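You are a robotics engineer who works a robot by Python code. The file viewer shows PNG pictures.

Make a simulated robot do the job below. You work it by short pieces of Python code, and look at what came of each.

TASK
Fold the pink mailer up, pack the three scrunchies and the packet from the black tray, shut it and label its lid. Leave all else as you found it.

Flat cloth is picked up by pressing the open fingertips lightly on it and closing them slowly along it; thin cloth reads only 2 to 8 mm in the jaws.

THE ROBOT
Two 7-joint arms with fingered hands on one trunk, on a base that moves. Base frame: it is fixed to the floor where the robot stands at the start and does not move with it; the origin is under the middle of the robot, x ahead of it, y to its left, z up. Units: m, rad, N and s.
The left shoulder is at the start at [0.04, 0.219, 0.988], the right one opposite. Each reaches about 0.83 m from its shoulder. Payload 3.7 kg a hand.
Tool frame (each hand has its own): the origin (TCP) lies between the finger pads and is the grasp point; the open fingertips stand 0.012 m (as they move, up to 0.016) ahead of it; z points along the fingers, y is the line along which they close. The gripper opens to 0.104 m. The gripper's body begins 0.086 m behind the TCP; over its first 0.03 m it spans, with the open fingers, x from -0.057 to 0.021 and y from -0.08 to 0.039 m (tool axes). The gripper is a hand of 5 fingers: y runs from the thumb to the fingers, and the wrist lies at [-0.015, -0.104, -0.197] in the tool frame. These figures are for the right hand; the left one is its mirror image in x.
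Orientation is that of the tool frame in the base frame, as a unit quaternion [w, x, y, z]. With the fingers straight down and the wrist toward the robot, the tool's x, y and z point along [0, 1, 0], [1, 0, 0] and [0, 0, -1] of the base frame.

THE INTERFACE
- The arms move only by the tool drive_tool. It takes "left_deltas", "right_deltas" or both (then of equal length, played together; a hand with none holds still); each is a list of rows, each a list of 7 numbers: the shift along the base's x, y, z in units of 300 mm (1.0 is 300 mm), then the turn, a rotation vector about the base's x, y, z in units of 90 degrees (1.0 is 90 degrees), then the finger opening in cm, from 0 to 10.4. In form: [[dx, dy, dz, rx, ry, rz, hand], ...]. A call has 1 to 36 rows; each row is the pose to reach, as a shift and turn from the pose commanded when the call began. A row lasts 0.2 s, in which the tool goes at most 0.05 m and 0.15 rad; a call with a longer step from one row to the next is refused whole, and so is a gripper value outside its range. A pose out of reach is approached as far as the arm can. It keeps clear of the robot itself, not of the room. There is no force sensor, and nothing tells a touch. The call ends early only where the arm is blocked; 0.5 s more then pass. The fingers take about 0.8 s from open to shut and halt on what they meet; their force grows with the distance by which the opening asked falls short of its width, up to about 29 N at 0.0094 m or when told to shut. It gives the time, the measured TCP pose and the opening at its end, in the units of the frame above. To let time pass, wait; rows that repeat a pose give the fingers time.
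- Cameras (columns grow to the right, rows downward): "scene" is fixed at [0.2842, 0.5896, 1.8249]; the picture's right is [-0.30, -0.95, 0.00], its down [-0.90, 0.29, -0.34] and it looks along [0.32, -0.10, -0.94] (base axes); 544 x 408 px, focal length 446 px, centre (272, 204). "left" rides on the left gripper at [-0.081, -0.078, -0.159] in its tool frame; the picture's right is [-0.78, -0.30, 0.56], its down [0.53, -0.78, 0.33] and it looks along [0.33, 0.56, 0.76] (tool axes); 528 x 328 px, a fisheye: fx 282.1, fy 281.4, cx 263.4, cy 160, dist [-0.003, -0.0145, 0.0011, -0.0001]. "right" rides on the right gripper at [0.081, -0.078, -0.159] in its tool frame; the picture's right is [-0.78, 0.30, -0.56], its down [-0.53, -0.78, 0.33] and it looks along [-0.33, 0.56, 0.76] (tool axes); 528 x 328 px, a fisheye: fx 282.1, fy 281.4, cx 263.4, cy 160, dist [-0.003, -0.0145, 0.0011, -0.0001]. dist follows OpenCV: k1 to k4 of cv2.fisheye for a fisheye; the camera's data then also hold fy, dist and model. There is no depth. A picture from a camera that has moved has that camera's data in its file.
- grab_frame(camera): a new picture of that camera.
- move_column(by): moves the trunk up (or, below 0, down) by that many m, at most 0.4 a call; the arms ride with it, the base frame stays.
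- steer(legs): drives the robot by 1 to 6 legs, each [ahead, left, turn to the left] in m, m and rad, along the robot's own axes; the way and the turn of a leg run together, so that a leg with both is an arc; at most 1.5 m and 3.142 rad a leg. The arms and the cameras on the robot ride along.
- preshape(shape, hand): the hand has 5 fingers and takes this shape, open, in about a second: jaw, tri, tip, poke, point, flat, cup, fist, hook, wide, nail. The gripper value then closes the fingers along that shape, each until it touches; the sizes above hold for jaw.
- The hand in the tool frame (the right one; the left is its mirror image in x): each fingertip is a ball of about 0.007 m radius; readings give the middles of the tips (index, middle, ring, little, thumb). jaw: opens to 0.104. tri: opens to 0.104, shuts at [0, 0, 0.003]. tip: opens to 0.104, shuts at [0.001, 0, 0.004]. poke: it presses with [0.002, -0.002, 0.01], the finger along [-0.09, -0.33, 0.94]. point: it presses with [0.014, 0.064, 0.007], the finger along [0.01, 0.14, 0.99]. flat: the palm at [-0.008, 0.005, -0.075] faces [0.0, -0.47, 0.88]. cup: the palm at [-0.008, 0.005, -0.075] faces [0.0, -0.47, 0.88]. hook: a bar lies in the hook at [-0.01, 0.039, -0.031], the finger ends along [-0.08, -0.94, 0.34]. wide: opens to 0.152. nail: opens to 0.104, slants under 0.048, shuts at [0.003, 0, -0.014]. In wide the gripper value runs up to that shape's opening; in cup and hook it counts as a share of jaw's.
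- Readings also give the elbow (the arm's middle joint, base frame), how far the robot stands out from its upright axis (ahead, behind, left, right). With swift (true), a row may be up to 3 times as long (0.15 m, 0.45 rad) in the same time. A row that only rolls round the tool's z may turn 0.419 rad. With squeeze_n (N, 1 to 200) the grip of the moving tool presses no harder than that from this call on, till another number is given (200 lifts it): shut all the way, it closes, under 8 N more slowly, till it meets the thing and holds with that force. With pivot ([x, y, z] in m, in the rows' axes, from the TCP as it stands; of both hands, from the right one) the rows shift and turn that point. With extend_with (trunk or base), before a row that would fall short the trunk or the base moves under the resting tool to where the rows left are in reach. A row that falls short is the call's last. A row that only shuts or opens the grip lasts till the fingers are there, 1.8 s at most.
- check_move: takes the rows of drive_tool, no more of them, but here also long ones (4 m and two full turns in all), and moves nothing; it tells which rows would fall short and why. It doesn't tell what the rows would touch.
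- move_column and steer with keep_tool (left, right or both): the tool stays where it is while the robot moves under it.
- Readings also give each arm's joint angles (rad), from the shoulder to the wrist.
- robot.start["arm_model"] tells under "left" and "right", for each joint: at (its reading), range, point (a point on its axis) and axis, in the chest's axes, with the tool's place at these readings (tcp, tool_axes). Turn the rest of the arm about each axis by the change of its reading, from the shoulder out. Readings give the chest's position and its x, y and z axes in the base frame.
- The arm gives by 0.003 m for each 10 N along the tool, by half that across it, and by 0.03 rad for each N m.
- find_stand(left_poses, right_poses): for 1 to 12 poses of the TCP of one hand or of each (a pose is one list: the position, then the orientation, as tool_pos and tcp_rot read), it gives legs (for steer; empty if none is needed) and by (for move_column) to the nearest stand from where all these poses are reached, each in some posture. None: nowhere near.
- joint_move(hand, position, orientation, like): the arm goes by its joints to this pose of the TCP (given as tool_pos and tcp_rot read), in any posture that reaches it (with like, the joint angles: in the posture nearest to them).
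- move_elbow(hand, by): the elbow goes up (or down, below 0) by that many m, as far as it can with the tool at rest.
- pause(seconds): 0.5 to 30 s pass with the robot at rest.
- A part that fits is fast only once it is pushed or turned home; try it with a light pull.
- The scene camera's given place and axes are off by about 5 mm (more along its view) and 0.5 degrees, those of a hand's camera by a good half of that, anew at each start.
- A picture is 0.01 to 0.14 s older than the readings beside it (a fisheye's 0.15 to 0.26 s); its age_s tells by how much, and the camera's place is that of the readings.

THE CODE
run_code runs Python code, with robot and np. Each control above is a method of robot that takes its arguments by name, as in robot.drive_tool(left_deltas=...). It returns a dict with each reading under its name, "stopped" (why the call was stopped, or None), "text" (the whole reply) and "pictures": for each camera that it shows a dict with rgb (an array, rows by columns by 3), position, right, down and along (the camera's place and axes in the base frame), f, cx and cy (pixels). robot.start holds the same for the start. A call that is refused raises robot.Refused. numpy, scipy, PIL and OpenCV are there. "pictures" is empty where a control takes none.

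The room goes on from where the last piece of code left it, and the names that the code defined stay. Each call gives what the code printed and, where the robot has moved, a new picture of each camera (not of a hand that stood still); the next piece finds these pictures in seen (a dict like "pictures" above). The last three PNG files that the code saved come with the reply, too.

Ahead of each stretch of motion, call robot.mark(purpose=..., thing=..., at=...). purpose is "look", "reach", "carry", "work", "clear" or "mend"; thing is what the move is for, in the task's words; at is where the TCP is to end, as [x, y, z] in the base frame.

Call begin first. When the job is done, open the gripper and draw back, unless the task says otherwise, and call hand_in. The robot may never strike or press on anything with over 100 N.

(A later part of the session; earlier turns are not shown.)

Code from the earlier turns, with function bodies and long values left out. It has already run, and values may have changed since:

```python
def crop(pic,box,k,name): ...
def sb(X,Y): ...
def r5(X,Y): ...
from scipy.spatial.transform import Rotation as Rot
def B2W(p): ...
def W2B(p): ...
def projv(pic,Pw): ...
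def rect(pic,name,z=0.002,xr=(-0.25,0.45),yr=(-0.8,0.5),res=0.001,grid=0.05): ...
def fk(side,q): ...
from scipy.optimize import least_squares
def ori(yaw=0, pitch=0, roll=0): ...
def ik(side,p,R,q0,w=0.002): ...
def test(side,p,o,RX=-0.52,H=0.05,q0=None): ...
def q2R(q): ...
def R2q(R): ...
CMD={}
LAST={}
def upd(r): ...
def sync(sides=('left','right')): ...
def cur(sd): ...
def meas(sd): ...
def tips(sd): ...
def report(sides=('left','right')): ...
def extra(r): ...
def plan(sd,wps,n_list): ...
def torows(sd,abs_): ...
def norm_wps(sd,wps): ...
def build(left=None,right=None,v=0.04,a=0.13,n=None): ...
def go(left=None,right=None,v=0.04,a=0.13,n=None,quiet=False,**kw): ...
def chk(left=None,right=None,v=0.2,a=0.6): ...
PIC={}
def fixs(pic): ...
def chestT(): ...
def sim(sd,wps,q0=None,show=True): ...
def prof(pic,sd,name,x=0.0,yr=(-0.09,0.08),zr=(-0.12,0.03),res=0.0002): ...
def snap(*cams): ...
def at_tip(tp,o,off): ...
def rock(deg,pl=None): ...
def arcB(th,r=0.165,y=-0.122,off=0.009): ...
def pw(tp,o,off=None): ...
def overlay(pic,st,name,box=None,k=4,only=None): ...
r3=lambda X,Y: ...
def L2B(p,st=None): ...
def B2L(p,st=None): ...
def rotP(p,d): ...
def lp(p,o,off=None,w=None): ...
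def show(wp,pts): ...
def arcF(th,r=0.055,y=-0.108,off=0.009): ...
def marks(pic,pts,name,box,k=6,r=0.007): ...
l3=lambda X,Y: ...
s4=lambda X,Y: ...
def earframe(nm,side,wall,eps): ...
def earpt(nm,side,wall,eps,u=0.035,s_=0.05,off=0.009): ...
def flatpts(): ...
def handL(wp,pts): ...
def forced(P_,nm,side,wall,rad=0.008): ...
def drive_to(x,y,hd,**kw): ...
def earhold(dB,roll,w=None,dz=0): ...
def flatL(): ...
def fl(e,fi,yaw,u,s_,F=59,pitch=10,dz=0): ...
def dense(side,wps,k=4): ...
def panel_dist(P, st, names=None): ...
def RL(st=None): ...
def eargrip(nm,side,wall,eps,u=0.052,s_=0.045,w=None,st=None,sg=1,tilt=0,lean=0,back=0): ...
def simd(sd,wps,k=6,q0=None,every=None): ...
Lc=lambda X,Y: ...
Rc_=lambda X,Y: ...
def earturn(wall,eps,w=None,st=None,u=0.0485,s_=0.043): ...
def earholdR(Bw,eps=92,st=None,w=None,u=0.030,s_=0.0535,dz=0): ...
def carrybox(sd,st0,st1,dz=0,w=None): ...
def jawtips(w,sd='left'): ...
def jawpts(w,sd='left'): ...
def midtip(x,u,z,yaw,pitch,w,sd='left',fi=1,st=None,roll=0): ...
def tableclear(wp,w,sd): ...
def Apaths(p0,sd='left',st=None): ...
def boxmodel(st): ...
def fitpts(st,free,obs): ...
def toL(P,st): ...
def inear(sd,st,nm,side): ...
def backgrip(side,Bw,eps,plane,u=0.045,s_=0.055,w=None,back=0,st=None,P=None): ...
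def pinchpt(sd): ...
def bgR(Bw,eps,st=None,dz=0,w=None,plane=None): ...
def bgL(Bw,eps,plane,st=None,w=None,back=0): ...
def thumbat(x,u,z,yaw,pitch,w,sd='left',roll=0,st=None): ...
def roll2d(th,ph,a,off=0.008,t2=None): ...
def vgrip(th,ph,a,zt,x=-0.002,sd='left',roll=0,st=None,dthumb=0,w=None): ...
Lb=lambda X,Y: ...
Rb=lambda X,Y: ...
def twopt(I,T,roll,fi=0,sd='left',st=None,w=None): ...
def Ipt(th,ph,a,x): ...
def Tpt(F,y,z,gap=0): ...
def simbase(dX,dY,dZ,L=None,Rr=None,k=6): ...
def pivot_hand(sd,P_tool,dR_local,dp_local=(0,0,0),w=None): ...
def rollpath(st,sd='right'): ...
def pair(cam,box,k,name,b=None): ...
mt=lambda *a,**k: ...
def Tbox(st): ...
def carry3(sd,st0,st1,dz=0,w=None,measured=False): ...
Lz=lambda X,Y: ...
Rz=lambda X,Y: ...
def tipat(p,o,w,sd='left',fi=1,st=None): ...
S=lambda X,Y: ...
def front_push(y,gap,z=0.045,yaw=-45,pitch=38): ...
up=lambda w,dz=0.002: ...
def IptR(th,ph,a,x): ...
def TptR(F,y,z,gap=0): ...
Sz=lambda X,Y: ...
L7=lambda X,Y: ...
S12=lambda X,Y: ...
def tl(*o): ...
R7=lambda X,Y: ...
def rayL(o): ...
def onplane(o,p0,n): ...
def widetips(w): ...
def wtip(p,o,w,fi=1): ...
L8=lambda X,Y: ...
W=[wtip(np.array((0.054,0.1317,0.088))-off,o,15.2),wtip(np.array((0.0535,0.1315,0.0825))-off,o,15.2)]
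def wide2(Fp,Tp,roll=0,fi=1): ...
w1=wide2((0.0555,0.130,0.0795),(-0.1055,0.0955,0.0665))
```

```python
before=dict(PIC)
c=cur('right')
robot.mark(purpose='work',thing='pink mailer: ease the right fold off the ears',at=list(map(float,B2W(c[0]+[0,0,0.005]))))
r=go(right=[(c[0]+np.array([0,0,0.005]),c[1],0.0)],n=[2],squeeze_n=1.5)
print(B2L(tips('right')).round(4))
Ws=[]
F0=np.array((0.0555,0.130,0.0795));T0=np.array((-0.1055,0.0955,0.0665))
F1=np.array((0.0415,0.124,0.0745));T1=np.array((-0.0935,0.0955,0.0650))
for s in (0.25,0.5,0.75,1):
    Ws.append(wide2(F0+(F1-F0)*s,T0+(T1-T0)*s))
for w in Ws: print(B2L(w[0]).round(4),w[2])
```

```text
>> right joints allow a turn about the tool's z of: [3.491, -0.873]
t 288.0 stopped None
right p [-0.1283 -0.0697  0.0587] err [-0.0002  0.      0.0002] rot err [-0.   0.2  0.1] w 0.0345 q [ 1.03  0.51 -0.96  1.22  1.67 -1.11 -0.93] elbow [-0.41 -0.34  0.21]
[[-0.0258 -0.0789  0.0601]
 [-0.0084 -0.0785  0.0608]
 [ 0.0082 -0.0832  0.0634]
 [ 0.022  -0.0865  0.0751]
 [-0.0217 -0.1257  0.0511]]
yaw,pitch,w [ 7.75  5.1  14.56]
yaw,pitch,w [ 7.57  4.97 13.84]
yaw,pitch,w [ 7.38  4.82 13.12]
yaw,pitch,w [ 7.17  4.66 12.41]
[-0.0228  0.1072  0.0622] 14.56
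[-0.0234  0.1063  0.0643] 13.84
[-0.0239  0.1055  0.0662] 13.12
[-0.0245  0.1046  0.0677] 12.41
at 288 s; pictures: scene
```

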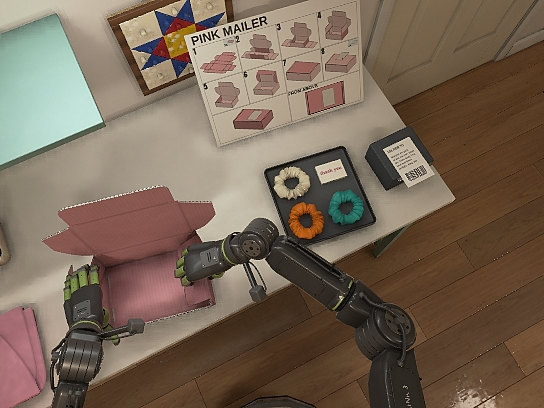

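```python
robot.mark(purpose='work',thing='pink mailer: draw front and back wall upright',at=list(map(float,B2W(Ws[-1][0]))))
r=go(left=Ws[:2],squeeze_n=10)
print(B2L(tips('left')).round(4));print(LAST['left_fingertips'],LAST['right_width'])
snap('scene','left','right')
crop(PIC['scene'],(20,170,320,388),4,'s.png')
crop(PIC['left'],(0,0,528,328),2,'l.png')
crop(PIC['right'],(0,0,528,328),2,'r.png')
```

```text
>> left joints allow a turn about the tool's z of: [1.745, -1.92]
t 288.9 stopped None
left p [-0.0885  0.1387  0.0638] err [-0.0007  0.0017 -0.0005] rot err [ 0.3 -0.3 -0.3] w 0.1475 q [ 0.88  0.4  -0.81  1.55  0.43 -1.34  0.67] elbow [-0.42  0.35  0.17]
[[ 0.0522  0.1116  0.0823]
 [ 0.0538  0.1289  0.0847]
 [ 0.0474  0.1439  0.0825]
 [ 0.0391  0.1609  0.1039]
 [-0.1052  0.097   0.069 ]]
[[-0.0058, 0.0778, -0.0115], [0.0111, 0.0817, -0.0135], [0.0268, 0.0771, -0.0116], [0.0448, 0.0729, -0.0334], [-0.0005, -0.0808, -0.0126]] 0.0351
at 289 s; pictures: scene, left, s.png, l.png, r.png
```

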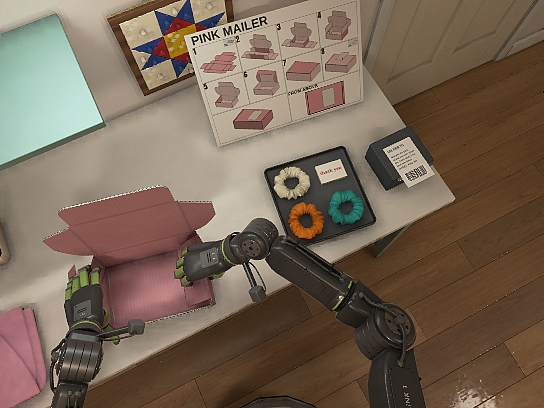

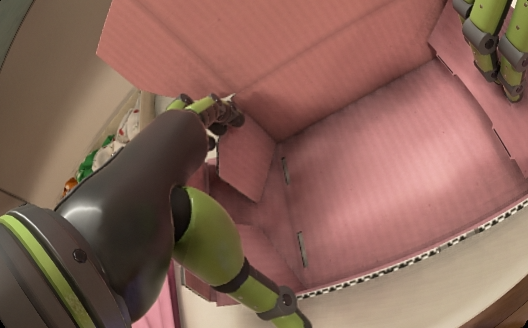

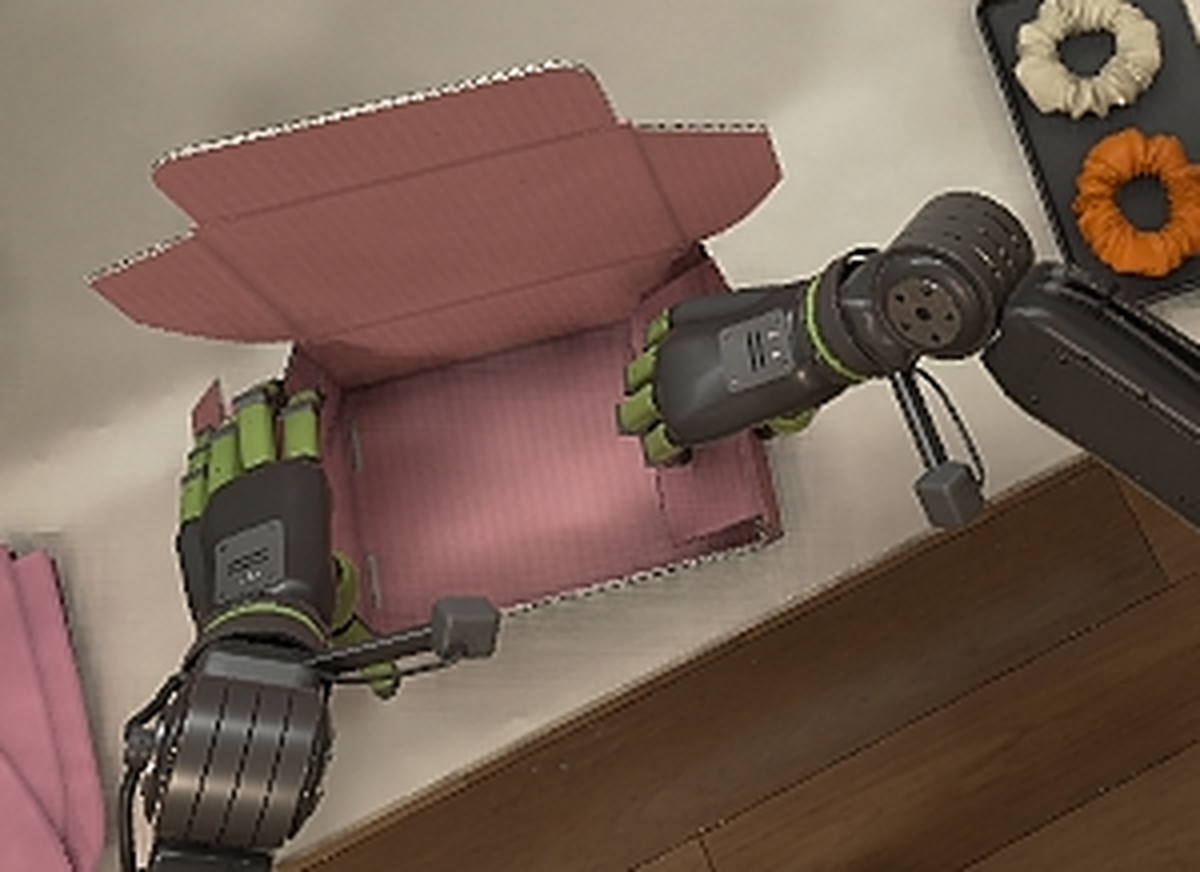

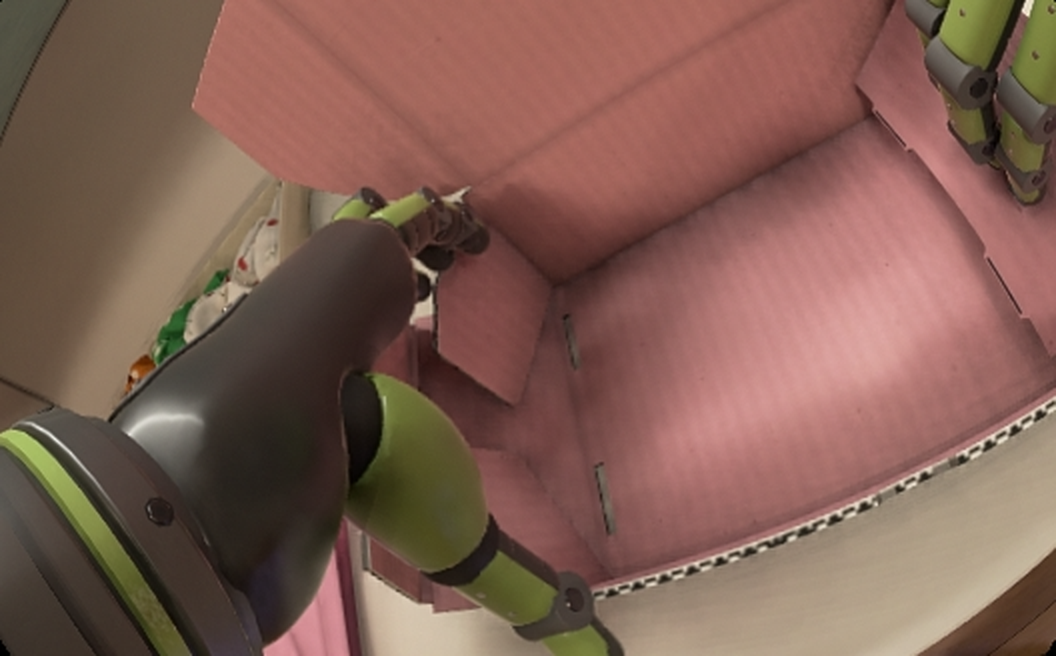

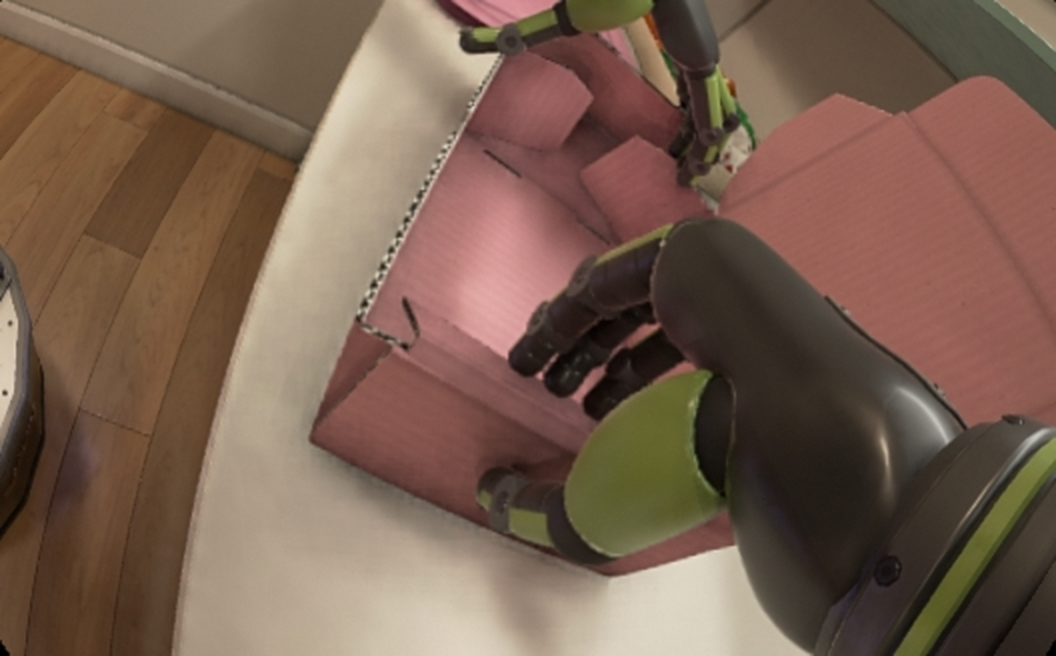

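```python
for a in [(89,130,.042),(89,118,.045),(88,102,.045),(88,88,.046)]:
    w=vgrip(*a,0.051,x=-0.021,sd='right');print(B2L(w[0]).round(4),handL(w,jawtips(w[2],'right')).round(4).tolist())
print(B2L(CMD['right'][0]-0) if False else B2L(cur('right')[0]))
```

```text
(89, 130, 0.042) finger [0.0422 0.0591] thumb [-0.0089  0.051 ] w 3.67 pitch 9.0
[-0.021  -0.1026  0.0572] [[-0.027, -0.0771, 0.0572], [-0.01, -0.077, 0.0567], [0.0065, -0.0766, 0.0608], [0.0215, -0.0784, 0.0752], [-0.021, -0.1284, 0.051]]
(89, 118, 0.045) finger [0.0479 0.0666] thumb [-0.0089  0.051 ] w 4.39 pitch 15.4
[-0.021  -0.1     0.0609] [[-0.027, -0.0711, 0.0647], [-0.01, -0.071, 0.0642], [0.0065, -0.071, 0.0683], [0.0215, -0.0749, 0.0827], [-0.021, -0.1284, 0.051]]
(88, 102, 0.045) finger [0.048  0.0808] thumb [-0.0098  0.051 ] w 5.0 pitch 27.3
[-0.021  -0.1008  0.0679] [[-0.027, -0.0706, 0.0789], [-0.01, -0.0703, 0.0784], [0.0065, -0.0712, 0.0825], [0.0215, -0.0785, 0.096], [-0.021, -0.1293, 0.051]]
(88, 88, 0.046) finger [0.047  0.0925] thumb [-0.0098  0.051 ] w 5.54 pitch 36.1
[-0.021  -0.1015  0.0736] [[-0.027, -0.0711, 0.0907], [-0.01, -0.0708, 0.0903], [0.0065, -0.0723, 0.0941], [0.0215, -0.082, 0.1065], [-0.021, -0.1293, 0.051]]
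[-0.0205 -0.1043  0.0585]
at 289 s; pictures: none, as the robot has not moved
```

```python
def vR(th,ph,a,zt=0.051,dy=0.002,w=None,x=-0.021):
    p=vgrip(th,ph,a,zt,x=x,sd='right',w=w);return (p[0]+RL()@np.array([0,dy,0]),p[1],p[2])
WR=[vR(89,118,.045),vR(88,102,.045),vR(88,92,.046)]
cl=cur('left');wl=(cl[0]+np.array([0,0,-0.003]),cl[1],CMD['left'][2])
robot.mark(purpose='work',thing='pink mailer: open the right fold a little so the walls can stand up',at=list(map(float,B2W(WR[-1][0]))))
r=go(left=[wl,wl,wl],right=WR,a=0.14)
print(B2L(tips('left')).round(4));print(LAST['left_fingertips'],LAST['right_width'])
snap('scene','left','right')
crop(PIC['scene'],(20,170,320,388),4,'s.png')
crop(PIC['left'],(0,0,528,328),2,'l.png')
crop(PIC['right'],(0,0,528,328),2,'r.png')
```

```text
(89, 118, 0.045) finger [0.0479 0.0666] thumb [-0.0089  0.051 ] w 4.39 pitch 15.4
(88, 102, 0.045) finger [0.048  0.0808] thumb [-0.0098  0.051 ] w 5.0 pitch 27.3
(88, 92, 0.046) finger [0.0479 0.0891] thumb [-0.0098  0.051 ] w 5.41 pitch 33.5
>> left joints allow a turn about the tool's z of: [1.745, -1.92]
>> right joints allow a turn about the tool's z of: [0.698, -0.873]
t 290.2 stopped None
left p [-0.0884  0.1389  0.0641] err [-0.0005  0.0018  0.0028] rot err [ 0.2 -0.3 -0.2] w 0.1457 q [ 0.88  0.4  -0.81  1.55  0.42 -1.34  0.67] elbow [-0.42  0.35  0.16]
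right p [-0.1277 -0.0641  0.0704] err [-0.0002  0.0004 -0.0015] rot err [ 0.2 -0.1 -0.1] w 0.0567 q [ 0.86  0.5  -0.73  1.14  1.95 -1.1  -1.27] elbow [-0.44 -0.34  0.17]
[[ 0.0508  0.1112  0.0798]
 [ 0.0542  0.1289  0.0836]
 [ 0.0451  0.1437  0.0795]
 [ 0.0384  0.1603  0.1011]
 [-0.1033  0.0981  0.068 ]]
[[-0.0064, 0.076, -0.0088], [0.0107, 0.0819, -0.012], [0.0266, 0.0744, -0.0085], [0.044, 0.0719, -0.0304], [0.0002, -0.079, -0.0112]] 0.0567
at 290 s; pictures: scene, right, s.png, l.png, r.png
```

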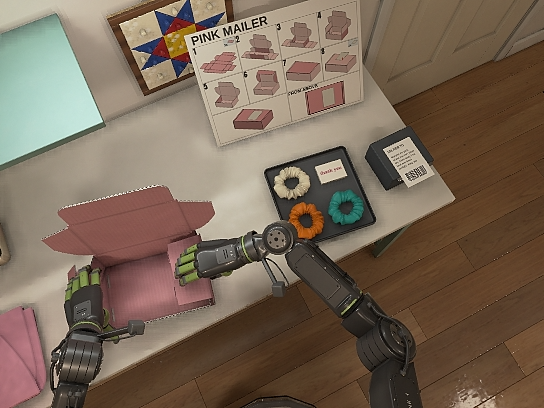

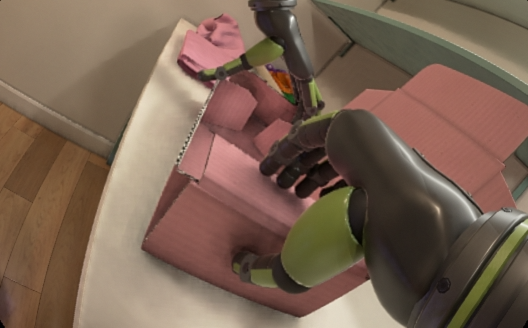

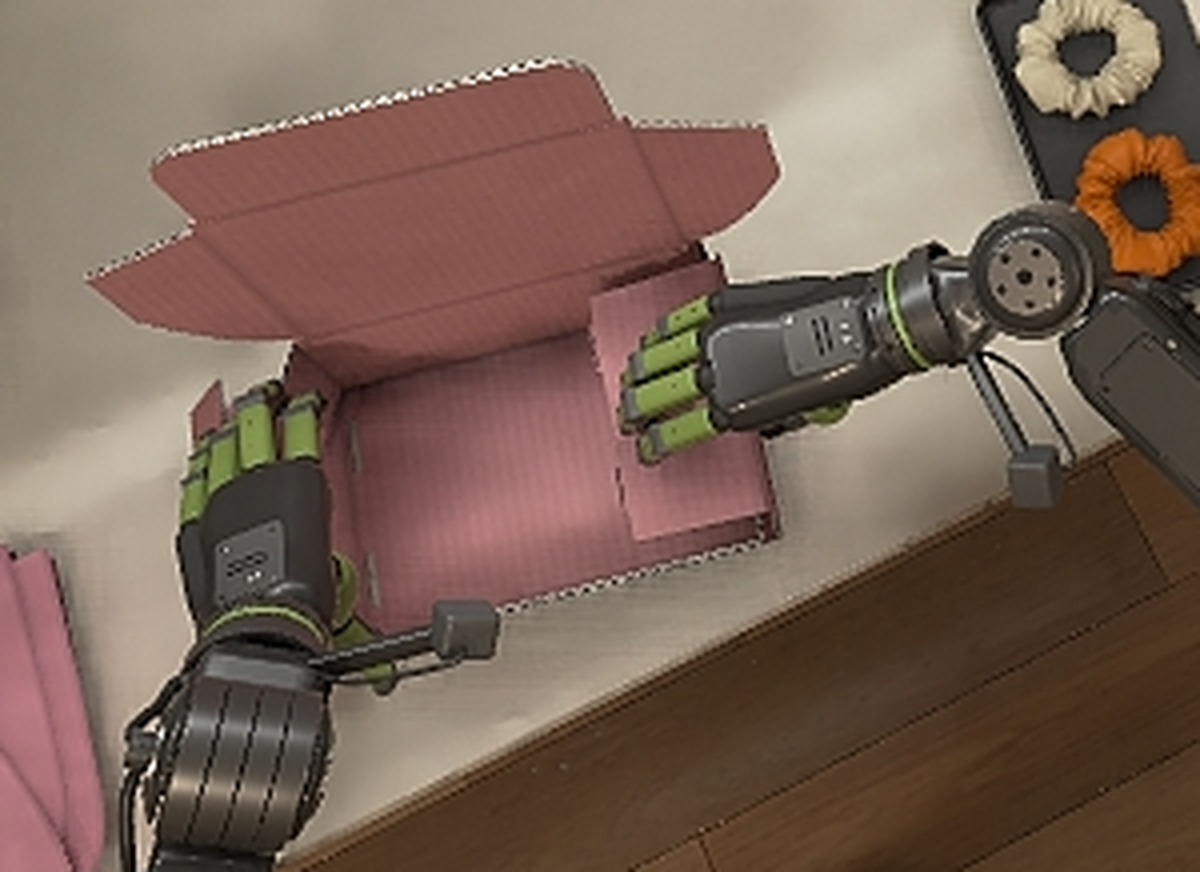

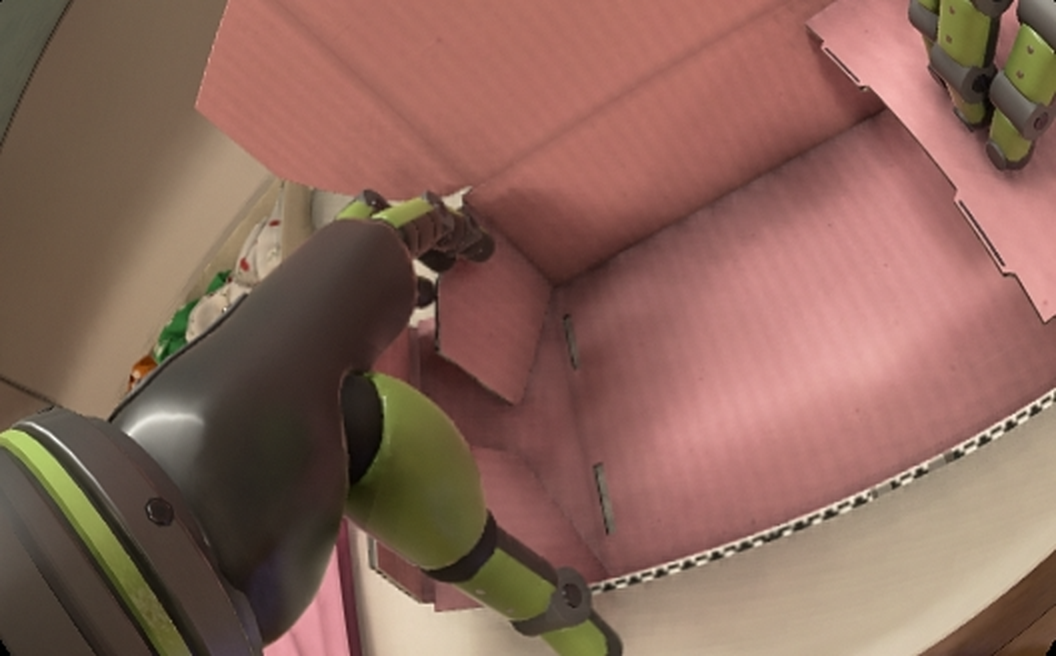

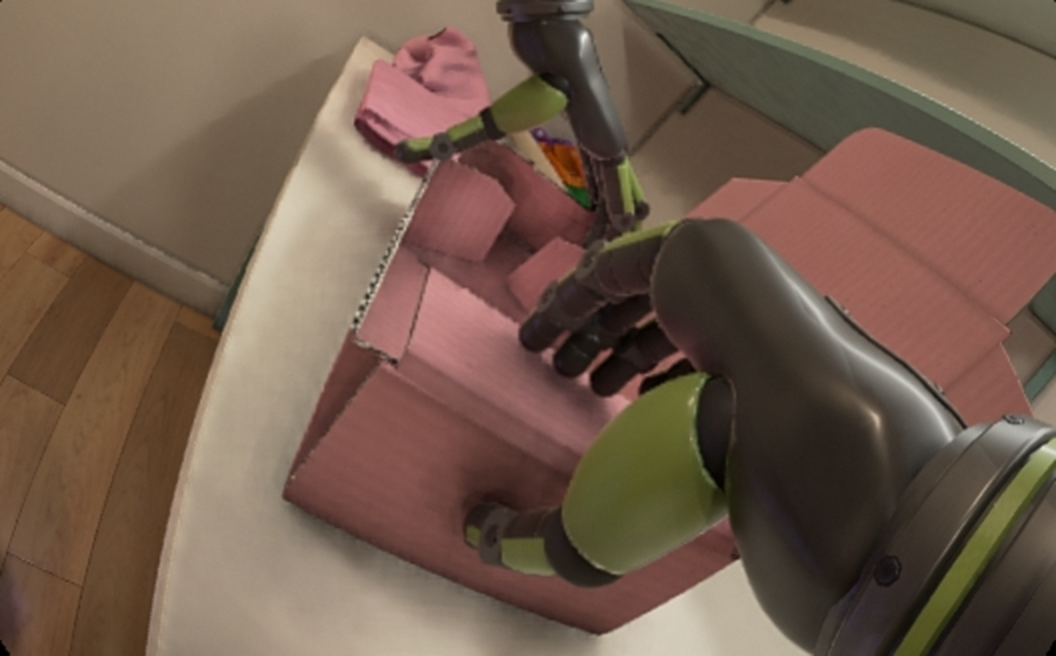

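```python
dzv=np.array([0,0,-0.0015])
robot.mark(purpose='work',thing='pink mailer: draw front and back wall upright',at=list(map(float,B2W(Ws[-1][0]))))
r=go(left=[(Ws[2][0]+dzv,Ws[2][1],Ws[2][2])],n=[2],squeeze_n=24)
print(B2L(tips('left')).round(4));print(LAST['left_fingertips'],LAST['right_width'])
snap('scene','left','right')
crop(PIC['scene'],(20,170,320,388),4,'s.png')
crop(PIC['left'],(0,0,528,328),2,'l.png')
crop(PIC['right'],(0,0,528,328),2,'r.png')
```

```text
>> left joints allow a turn about the tool's z of: [1.745, -1.92]
t 291.1 stopped None
left p [-0.0889  0.1373  0.0661] err [-0.0003  0.0009  0.0014] rot err [ 0.2 -0.3 -0.1] w 0.1459 q [ 0.88  0.4  -0.81  1.56  0.43 -1.35  0.67] elbow [-0.42  0.35  0.17]
[[ 0.0507  0.1095  0.0816]
 [ 0.0546  0.1271  0.0847]
 [ 0.044   0.1421  0.0824]
 [ 0.038   0.1587  0.1021]
 [-0.1019  0.097   0.0701]]
[[-0.0064, 0.076, -0.0088], [0.0106, 0.0824, -0.0113], [0.0268, 0.0736, -0.0097], [0.0441, 0.0716, -0.0296], [0.0006, -0.0773, -0.0109]] 0.0558
at 291 s; pictures: scene, s.png, l.png, r.png
```

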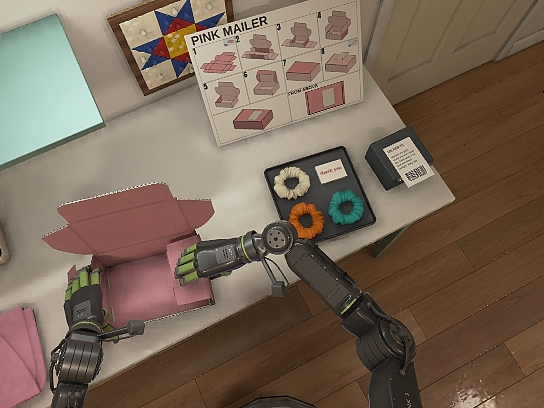

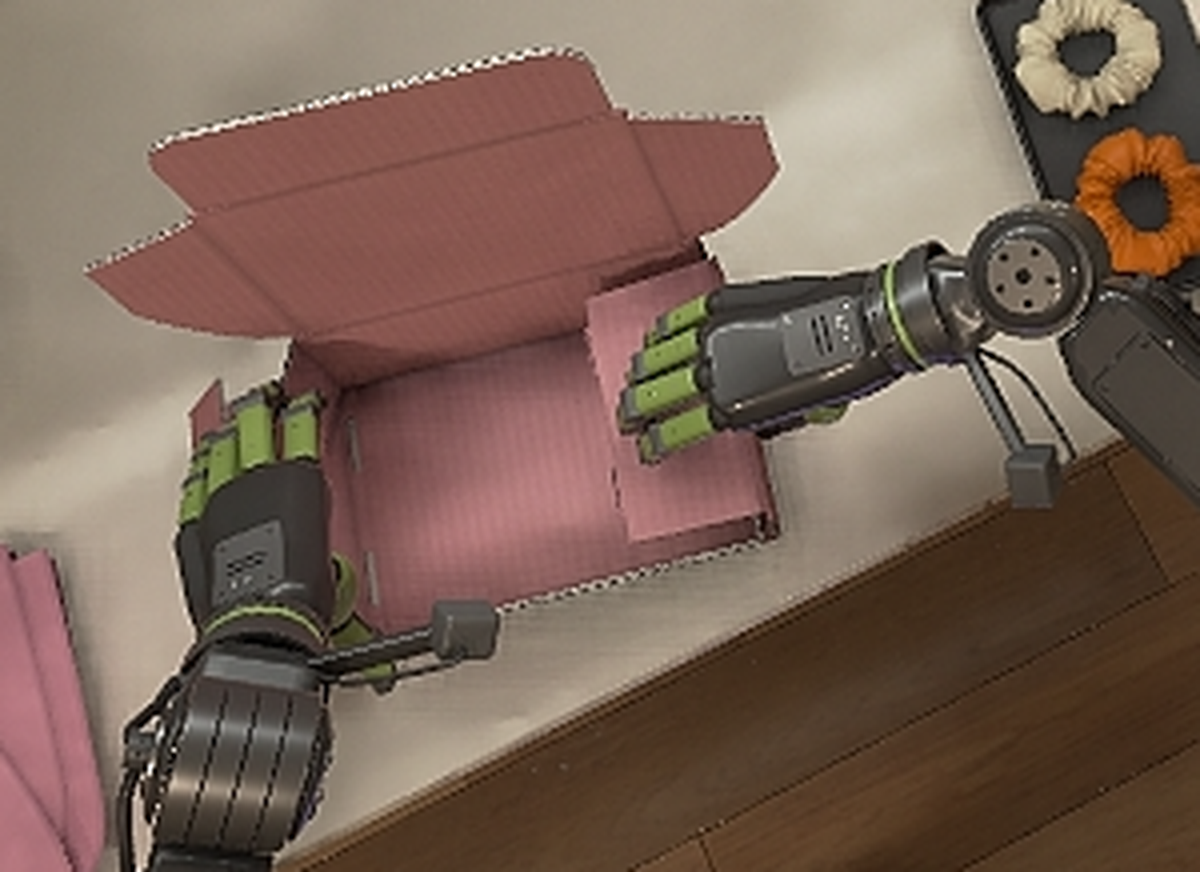

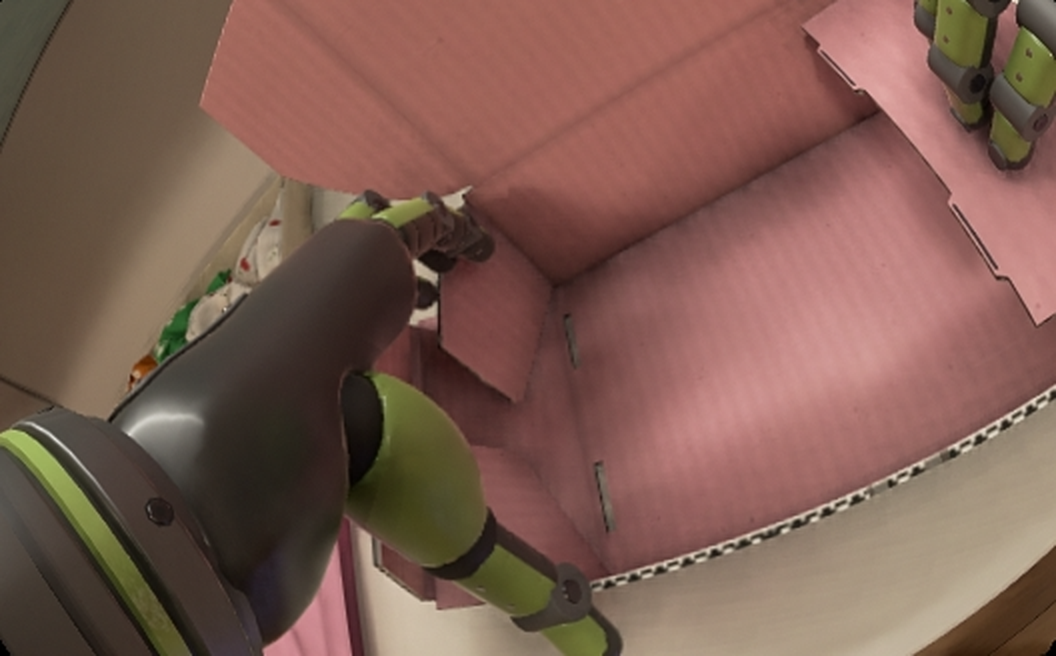

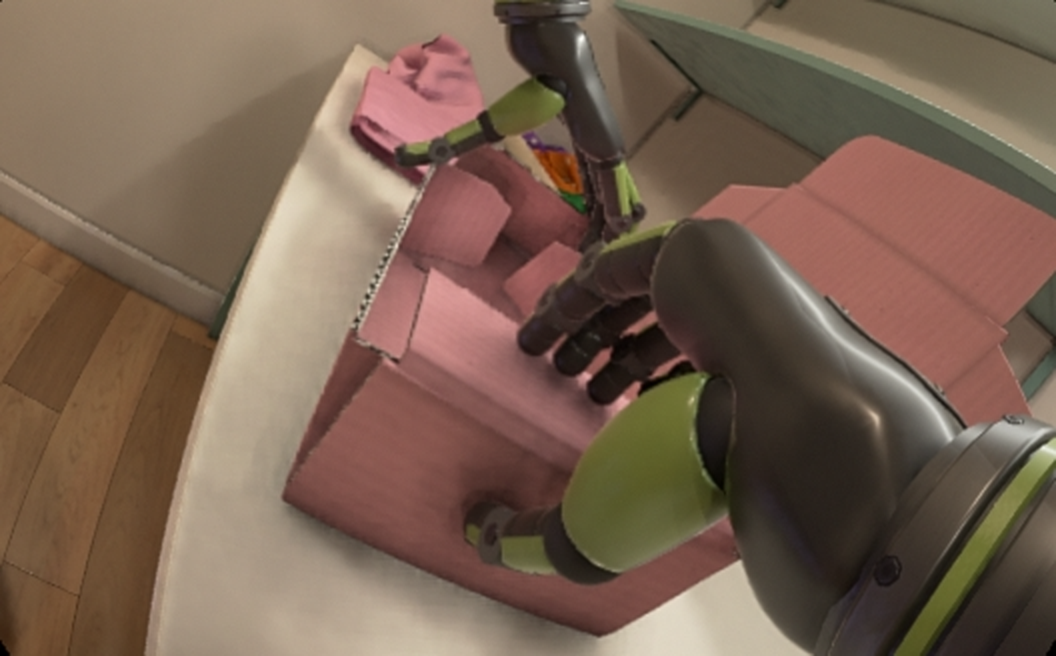

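```python
print(LAST['t'],LAST['left_fingertips'],LAST['left_width'],LAST['right_width'])
r=robot.pause(seconds=1.0);upd(r)
print(LAST['t'],LAST['left_fingertips'],LAST['left_width'],LAST['right_width'])
report(('left','right'))
print(B2L(tips('right')).round(4))
print(r['text'][:1500])
```

```text
291.1 [[-0.0064, 0.076, -0.0088], [0.0106, 0.0824, -0.0113], [0.0268, 0.0736, -0.0097], [0.0441, 0.0716, -0.0296], [0.0006, -0.0773, -0.0109]] 0.1459 0.0558
292.2 [[-0.0064, 0.076, -0.0088], [0.0106, 0.0824, -0.0113], [0.0268, 0.0736, -0.0097], [0.0441, 0.0716, -0.0296], [0.0013, -0.0766, -0.0104]] 0.1459 0.0558
t 292.2 stopped None
left p [-0.0893  0.1369  0.0662] err [-0.0007  0.0006  0.0015] rot err [ 0.2 -0.3 -0.1] w 0.1459 q [ 0.88  0.4  -0.81  1.56  0.42 -1.35  0.67] elbow [-0.42  0.35  0.17]
right p [-0.1273 -0.0641  0.0699] err [ 0.0002  0.0004 -0.002 ] rot err [ 0.1  0.1 -0. ] w 0.0558 q [ 0.86  0.5  -0.73  1.14  1.95 -1.1  -1.27] elbow [-0.44 -0.34  0.17]
[[-0.0275 -0.0686  0.0846]
 [-0.0103 -0.0661  0.0856]
 [ 0.0067 -0.0728  0.0864]
 [ 0.0208 -0.0783  0.0966]
 [-0.0214 -0.1285  0.0472]]
t: 292.2
left_tool_pos: [0.5129, 0.9014, 0.8252]
left_tcp_rot: [0.029, 0.677, 0.734, 0.034]
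left_width: 0.1459
left_shape: wide
left_fingertips: [[-0.0064, 0.076, -0.0088], [0.0106, 0.0824, -0.0113], [0.0268, 0.0736, -0.0097], [0.0441, 0.0716, -0.0296], [0.0013, -0.0766, -0.0104]]
left_joint angles: [0.881, 0.401, -0.808, 1.559, 0.424, -1.346, 0.674]
left_elbow: [0.1507, 1.0585, 0.9263]
right_tool_pos: [0.5071, 0.6969, 0.8289]
right_tcp_rot: [0.006, 0.023, 0.96, 0.28]
right_width: 0.0558
right_shape: jaw
right_fingertips: [[0.0066, 0.0332, 0.0037], [-0.0106, 0.0359, 0.0042], [-0.0276, 0.0307, 0.0], [-0.0417, 0.0315, -0.0116], [0.0004, -0.0374, 0.0031]]
right_joint angles: [0.864, 0.497, -0.731, 1.141, 1.951, -1.1, -1.269]
right_elbow: [0.2452, 0.3742, 0.9275]
trunk travel left (down, up): [-0.339, 0.132]
robot x, y, heading: [-0.0677, 0.6913, 0.16]
stands out: [0.704, 0.379, 0.407, 0.436]
chest position: [-0.0677, 0.6881, 1.1021]
chest axes: [[0.9879, 0.155, -0.0022], [-0.155, 0.9879, 0.0004], [0.0022, -0.0001, 1.0]]
at 292 s; pictures: scene
```

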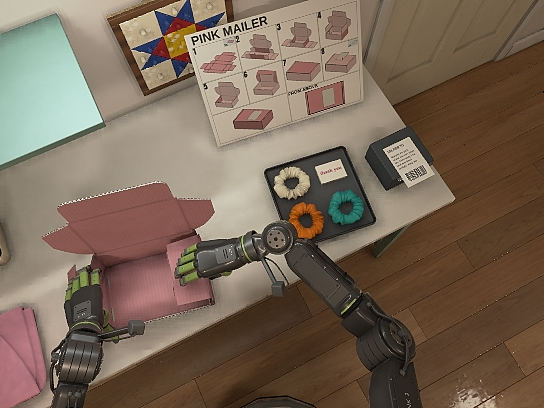

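```python
def tipsT(sd): return np.array(LAST[sd+'_fingertips'])
def arcB(p,deg):
    h=np.array([0.0775,p[1],0.002]);return h+Rot.from_euler('y',-deg,degrees=True).apply(np.array(p)-h)
Tm=B2L(tips('left'));Rl=RL().T@cur('left')[1]
Fp=arcB(Tm[1],5.0)+[0,-0.001,-0.0035]
Rn=Rot.from_euler('z',8,degrees=True).as_matrix()@Rl
wp=(L2B(Fp-Rn@tipsT('left')[1]),RL()@Rn,CMD['left'][2])
print(handL(wp,tipsT('left')).round(4))
simd('left',[wp])
r=go(left=[wp],n=[3])
print(B2L(tips('left')).round(4));print(LAST['left_fingertips'],LAST['right_width'])
snap('scene','left','right')
crop(PIC['scene'],(20,170,320,388),4,'s.png')
crop(PIC['left'],(0,0,528,328),2,'l.png')
crop(PIC['right'],(0,0,528,328),2,'r.png')
```

```text
[[ 0.0457  0.1077  0.076 ]
 [ 0.0472  0.1257  0.079 ]
 [ 0.0346  0.139   0.0767]
 [ 0.0264  0.1547  0.0963]
 [-0.103   0.0747  0.0647]]
left [-0.095  0.126  0.061] [ 0.87  0.35 -0.82  1.57  0.31 -1.44  0.83] e 0.0 elb [-0.42  0.33  0.16] wr [-0.22  0.13  0.25]
>> left joints allow a turn about the tool's z of: [1.92, -1.745]
t 293.3 stopped None
left p [-0.0949  0.1283  0.0649] err [0.0003 0.0024 0.0041] rot err [ 0.  -0.5 -0.4] w 0.146 q [ 0.87  0.35 -0.82  1.57  0.31 -1.44  0.82] elbow [-0.42  0.33  0.16]
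[[ 0.0455  0.1095  0.0807]
 [ 0.0468  0.1279  0.0851]
 [ 0.0345  0.1409  0.0814]
 [ 0.0264  0.1566  0.101 ]
 [-0.1042  0.0789  0.0675]]
[[-0.0064, 0.076, -0.0088], [0.0111, 0.0824, -0.0126], [0.0268, 0.0736, -0.0097], [0.0441, 0.0716, -0.0296], [0.0027, -0.0771, -0.0098]] 0.0553
at 293 s; pictures: scene, left, s.png, l.png, r.png
```

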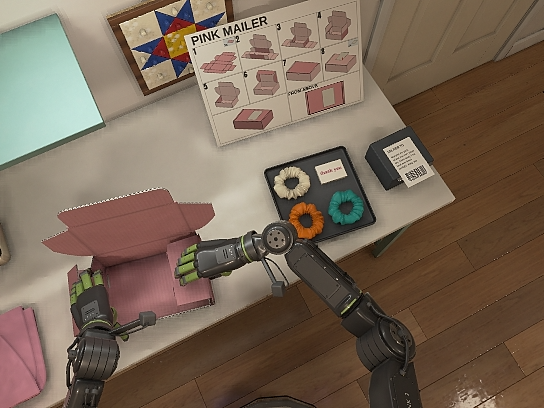

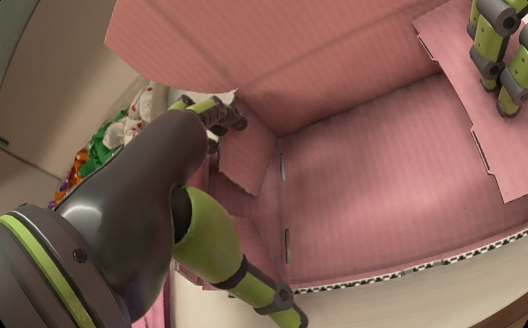

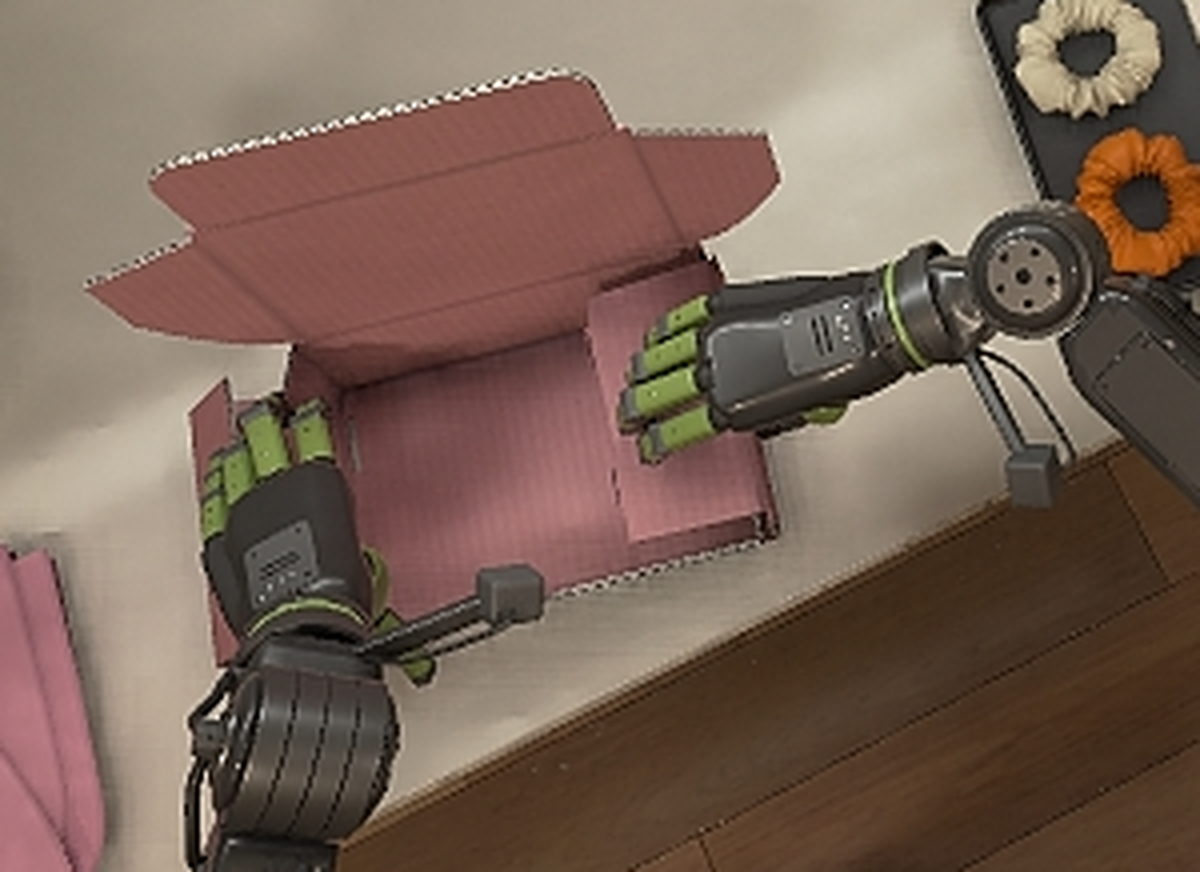

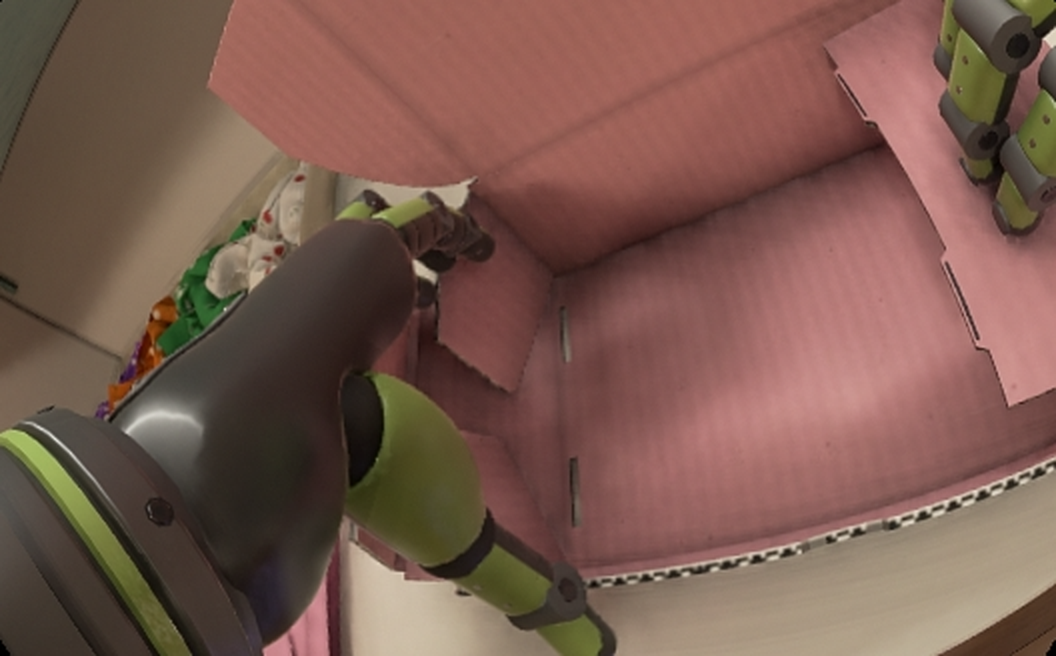

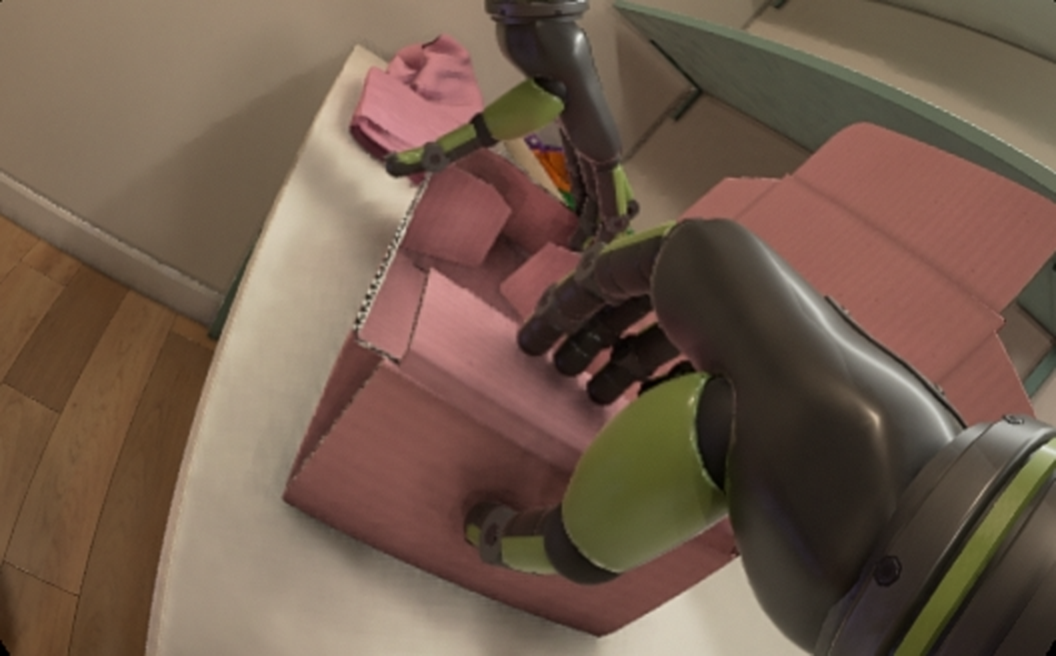

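```python
crop(PIC['left'],(165,80,305,220),7,'l.png')
crop(PIC['right'],(130,130,260,270),7,'r.png')
crop(PIC['scene'],(150,215,230,320),10,'s.png')
```

```text
at 293 s; pictures: l.png, r.png, s.png
```

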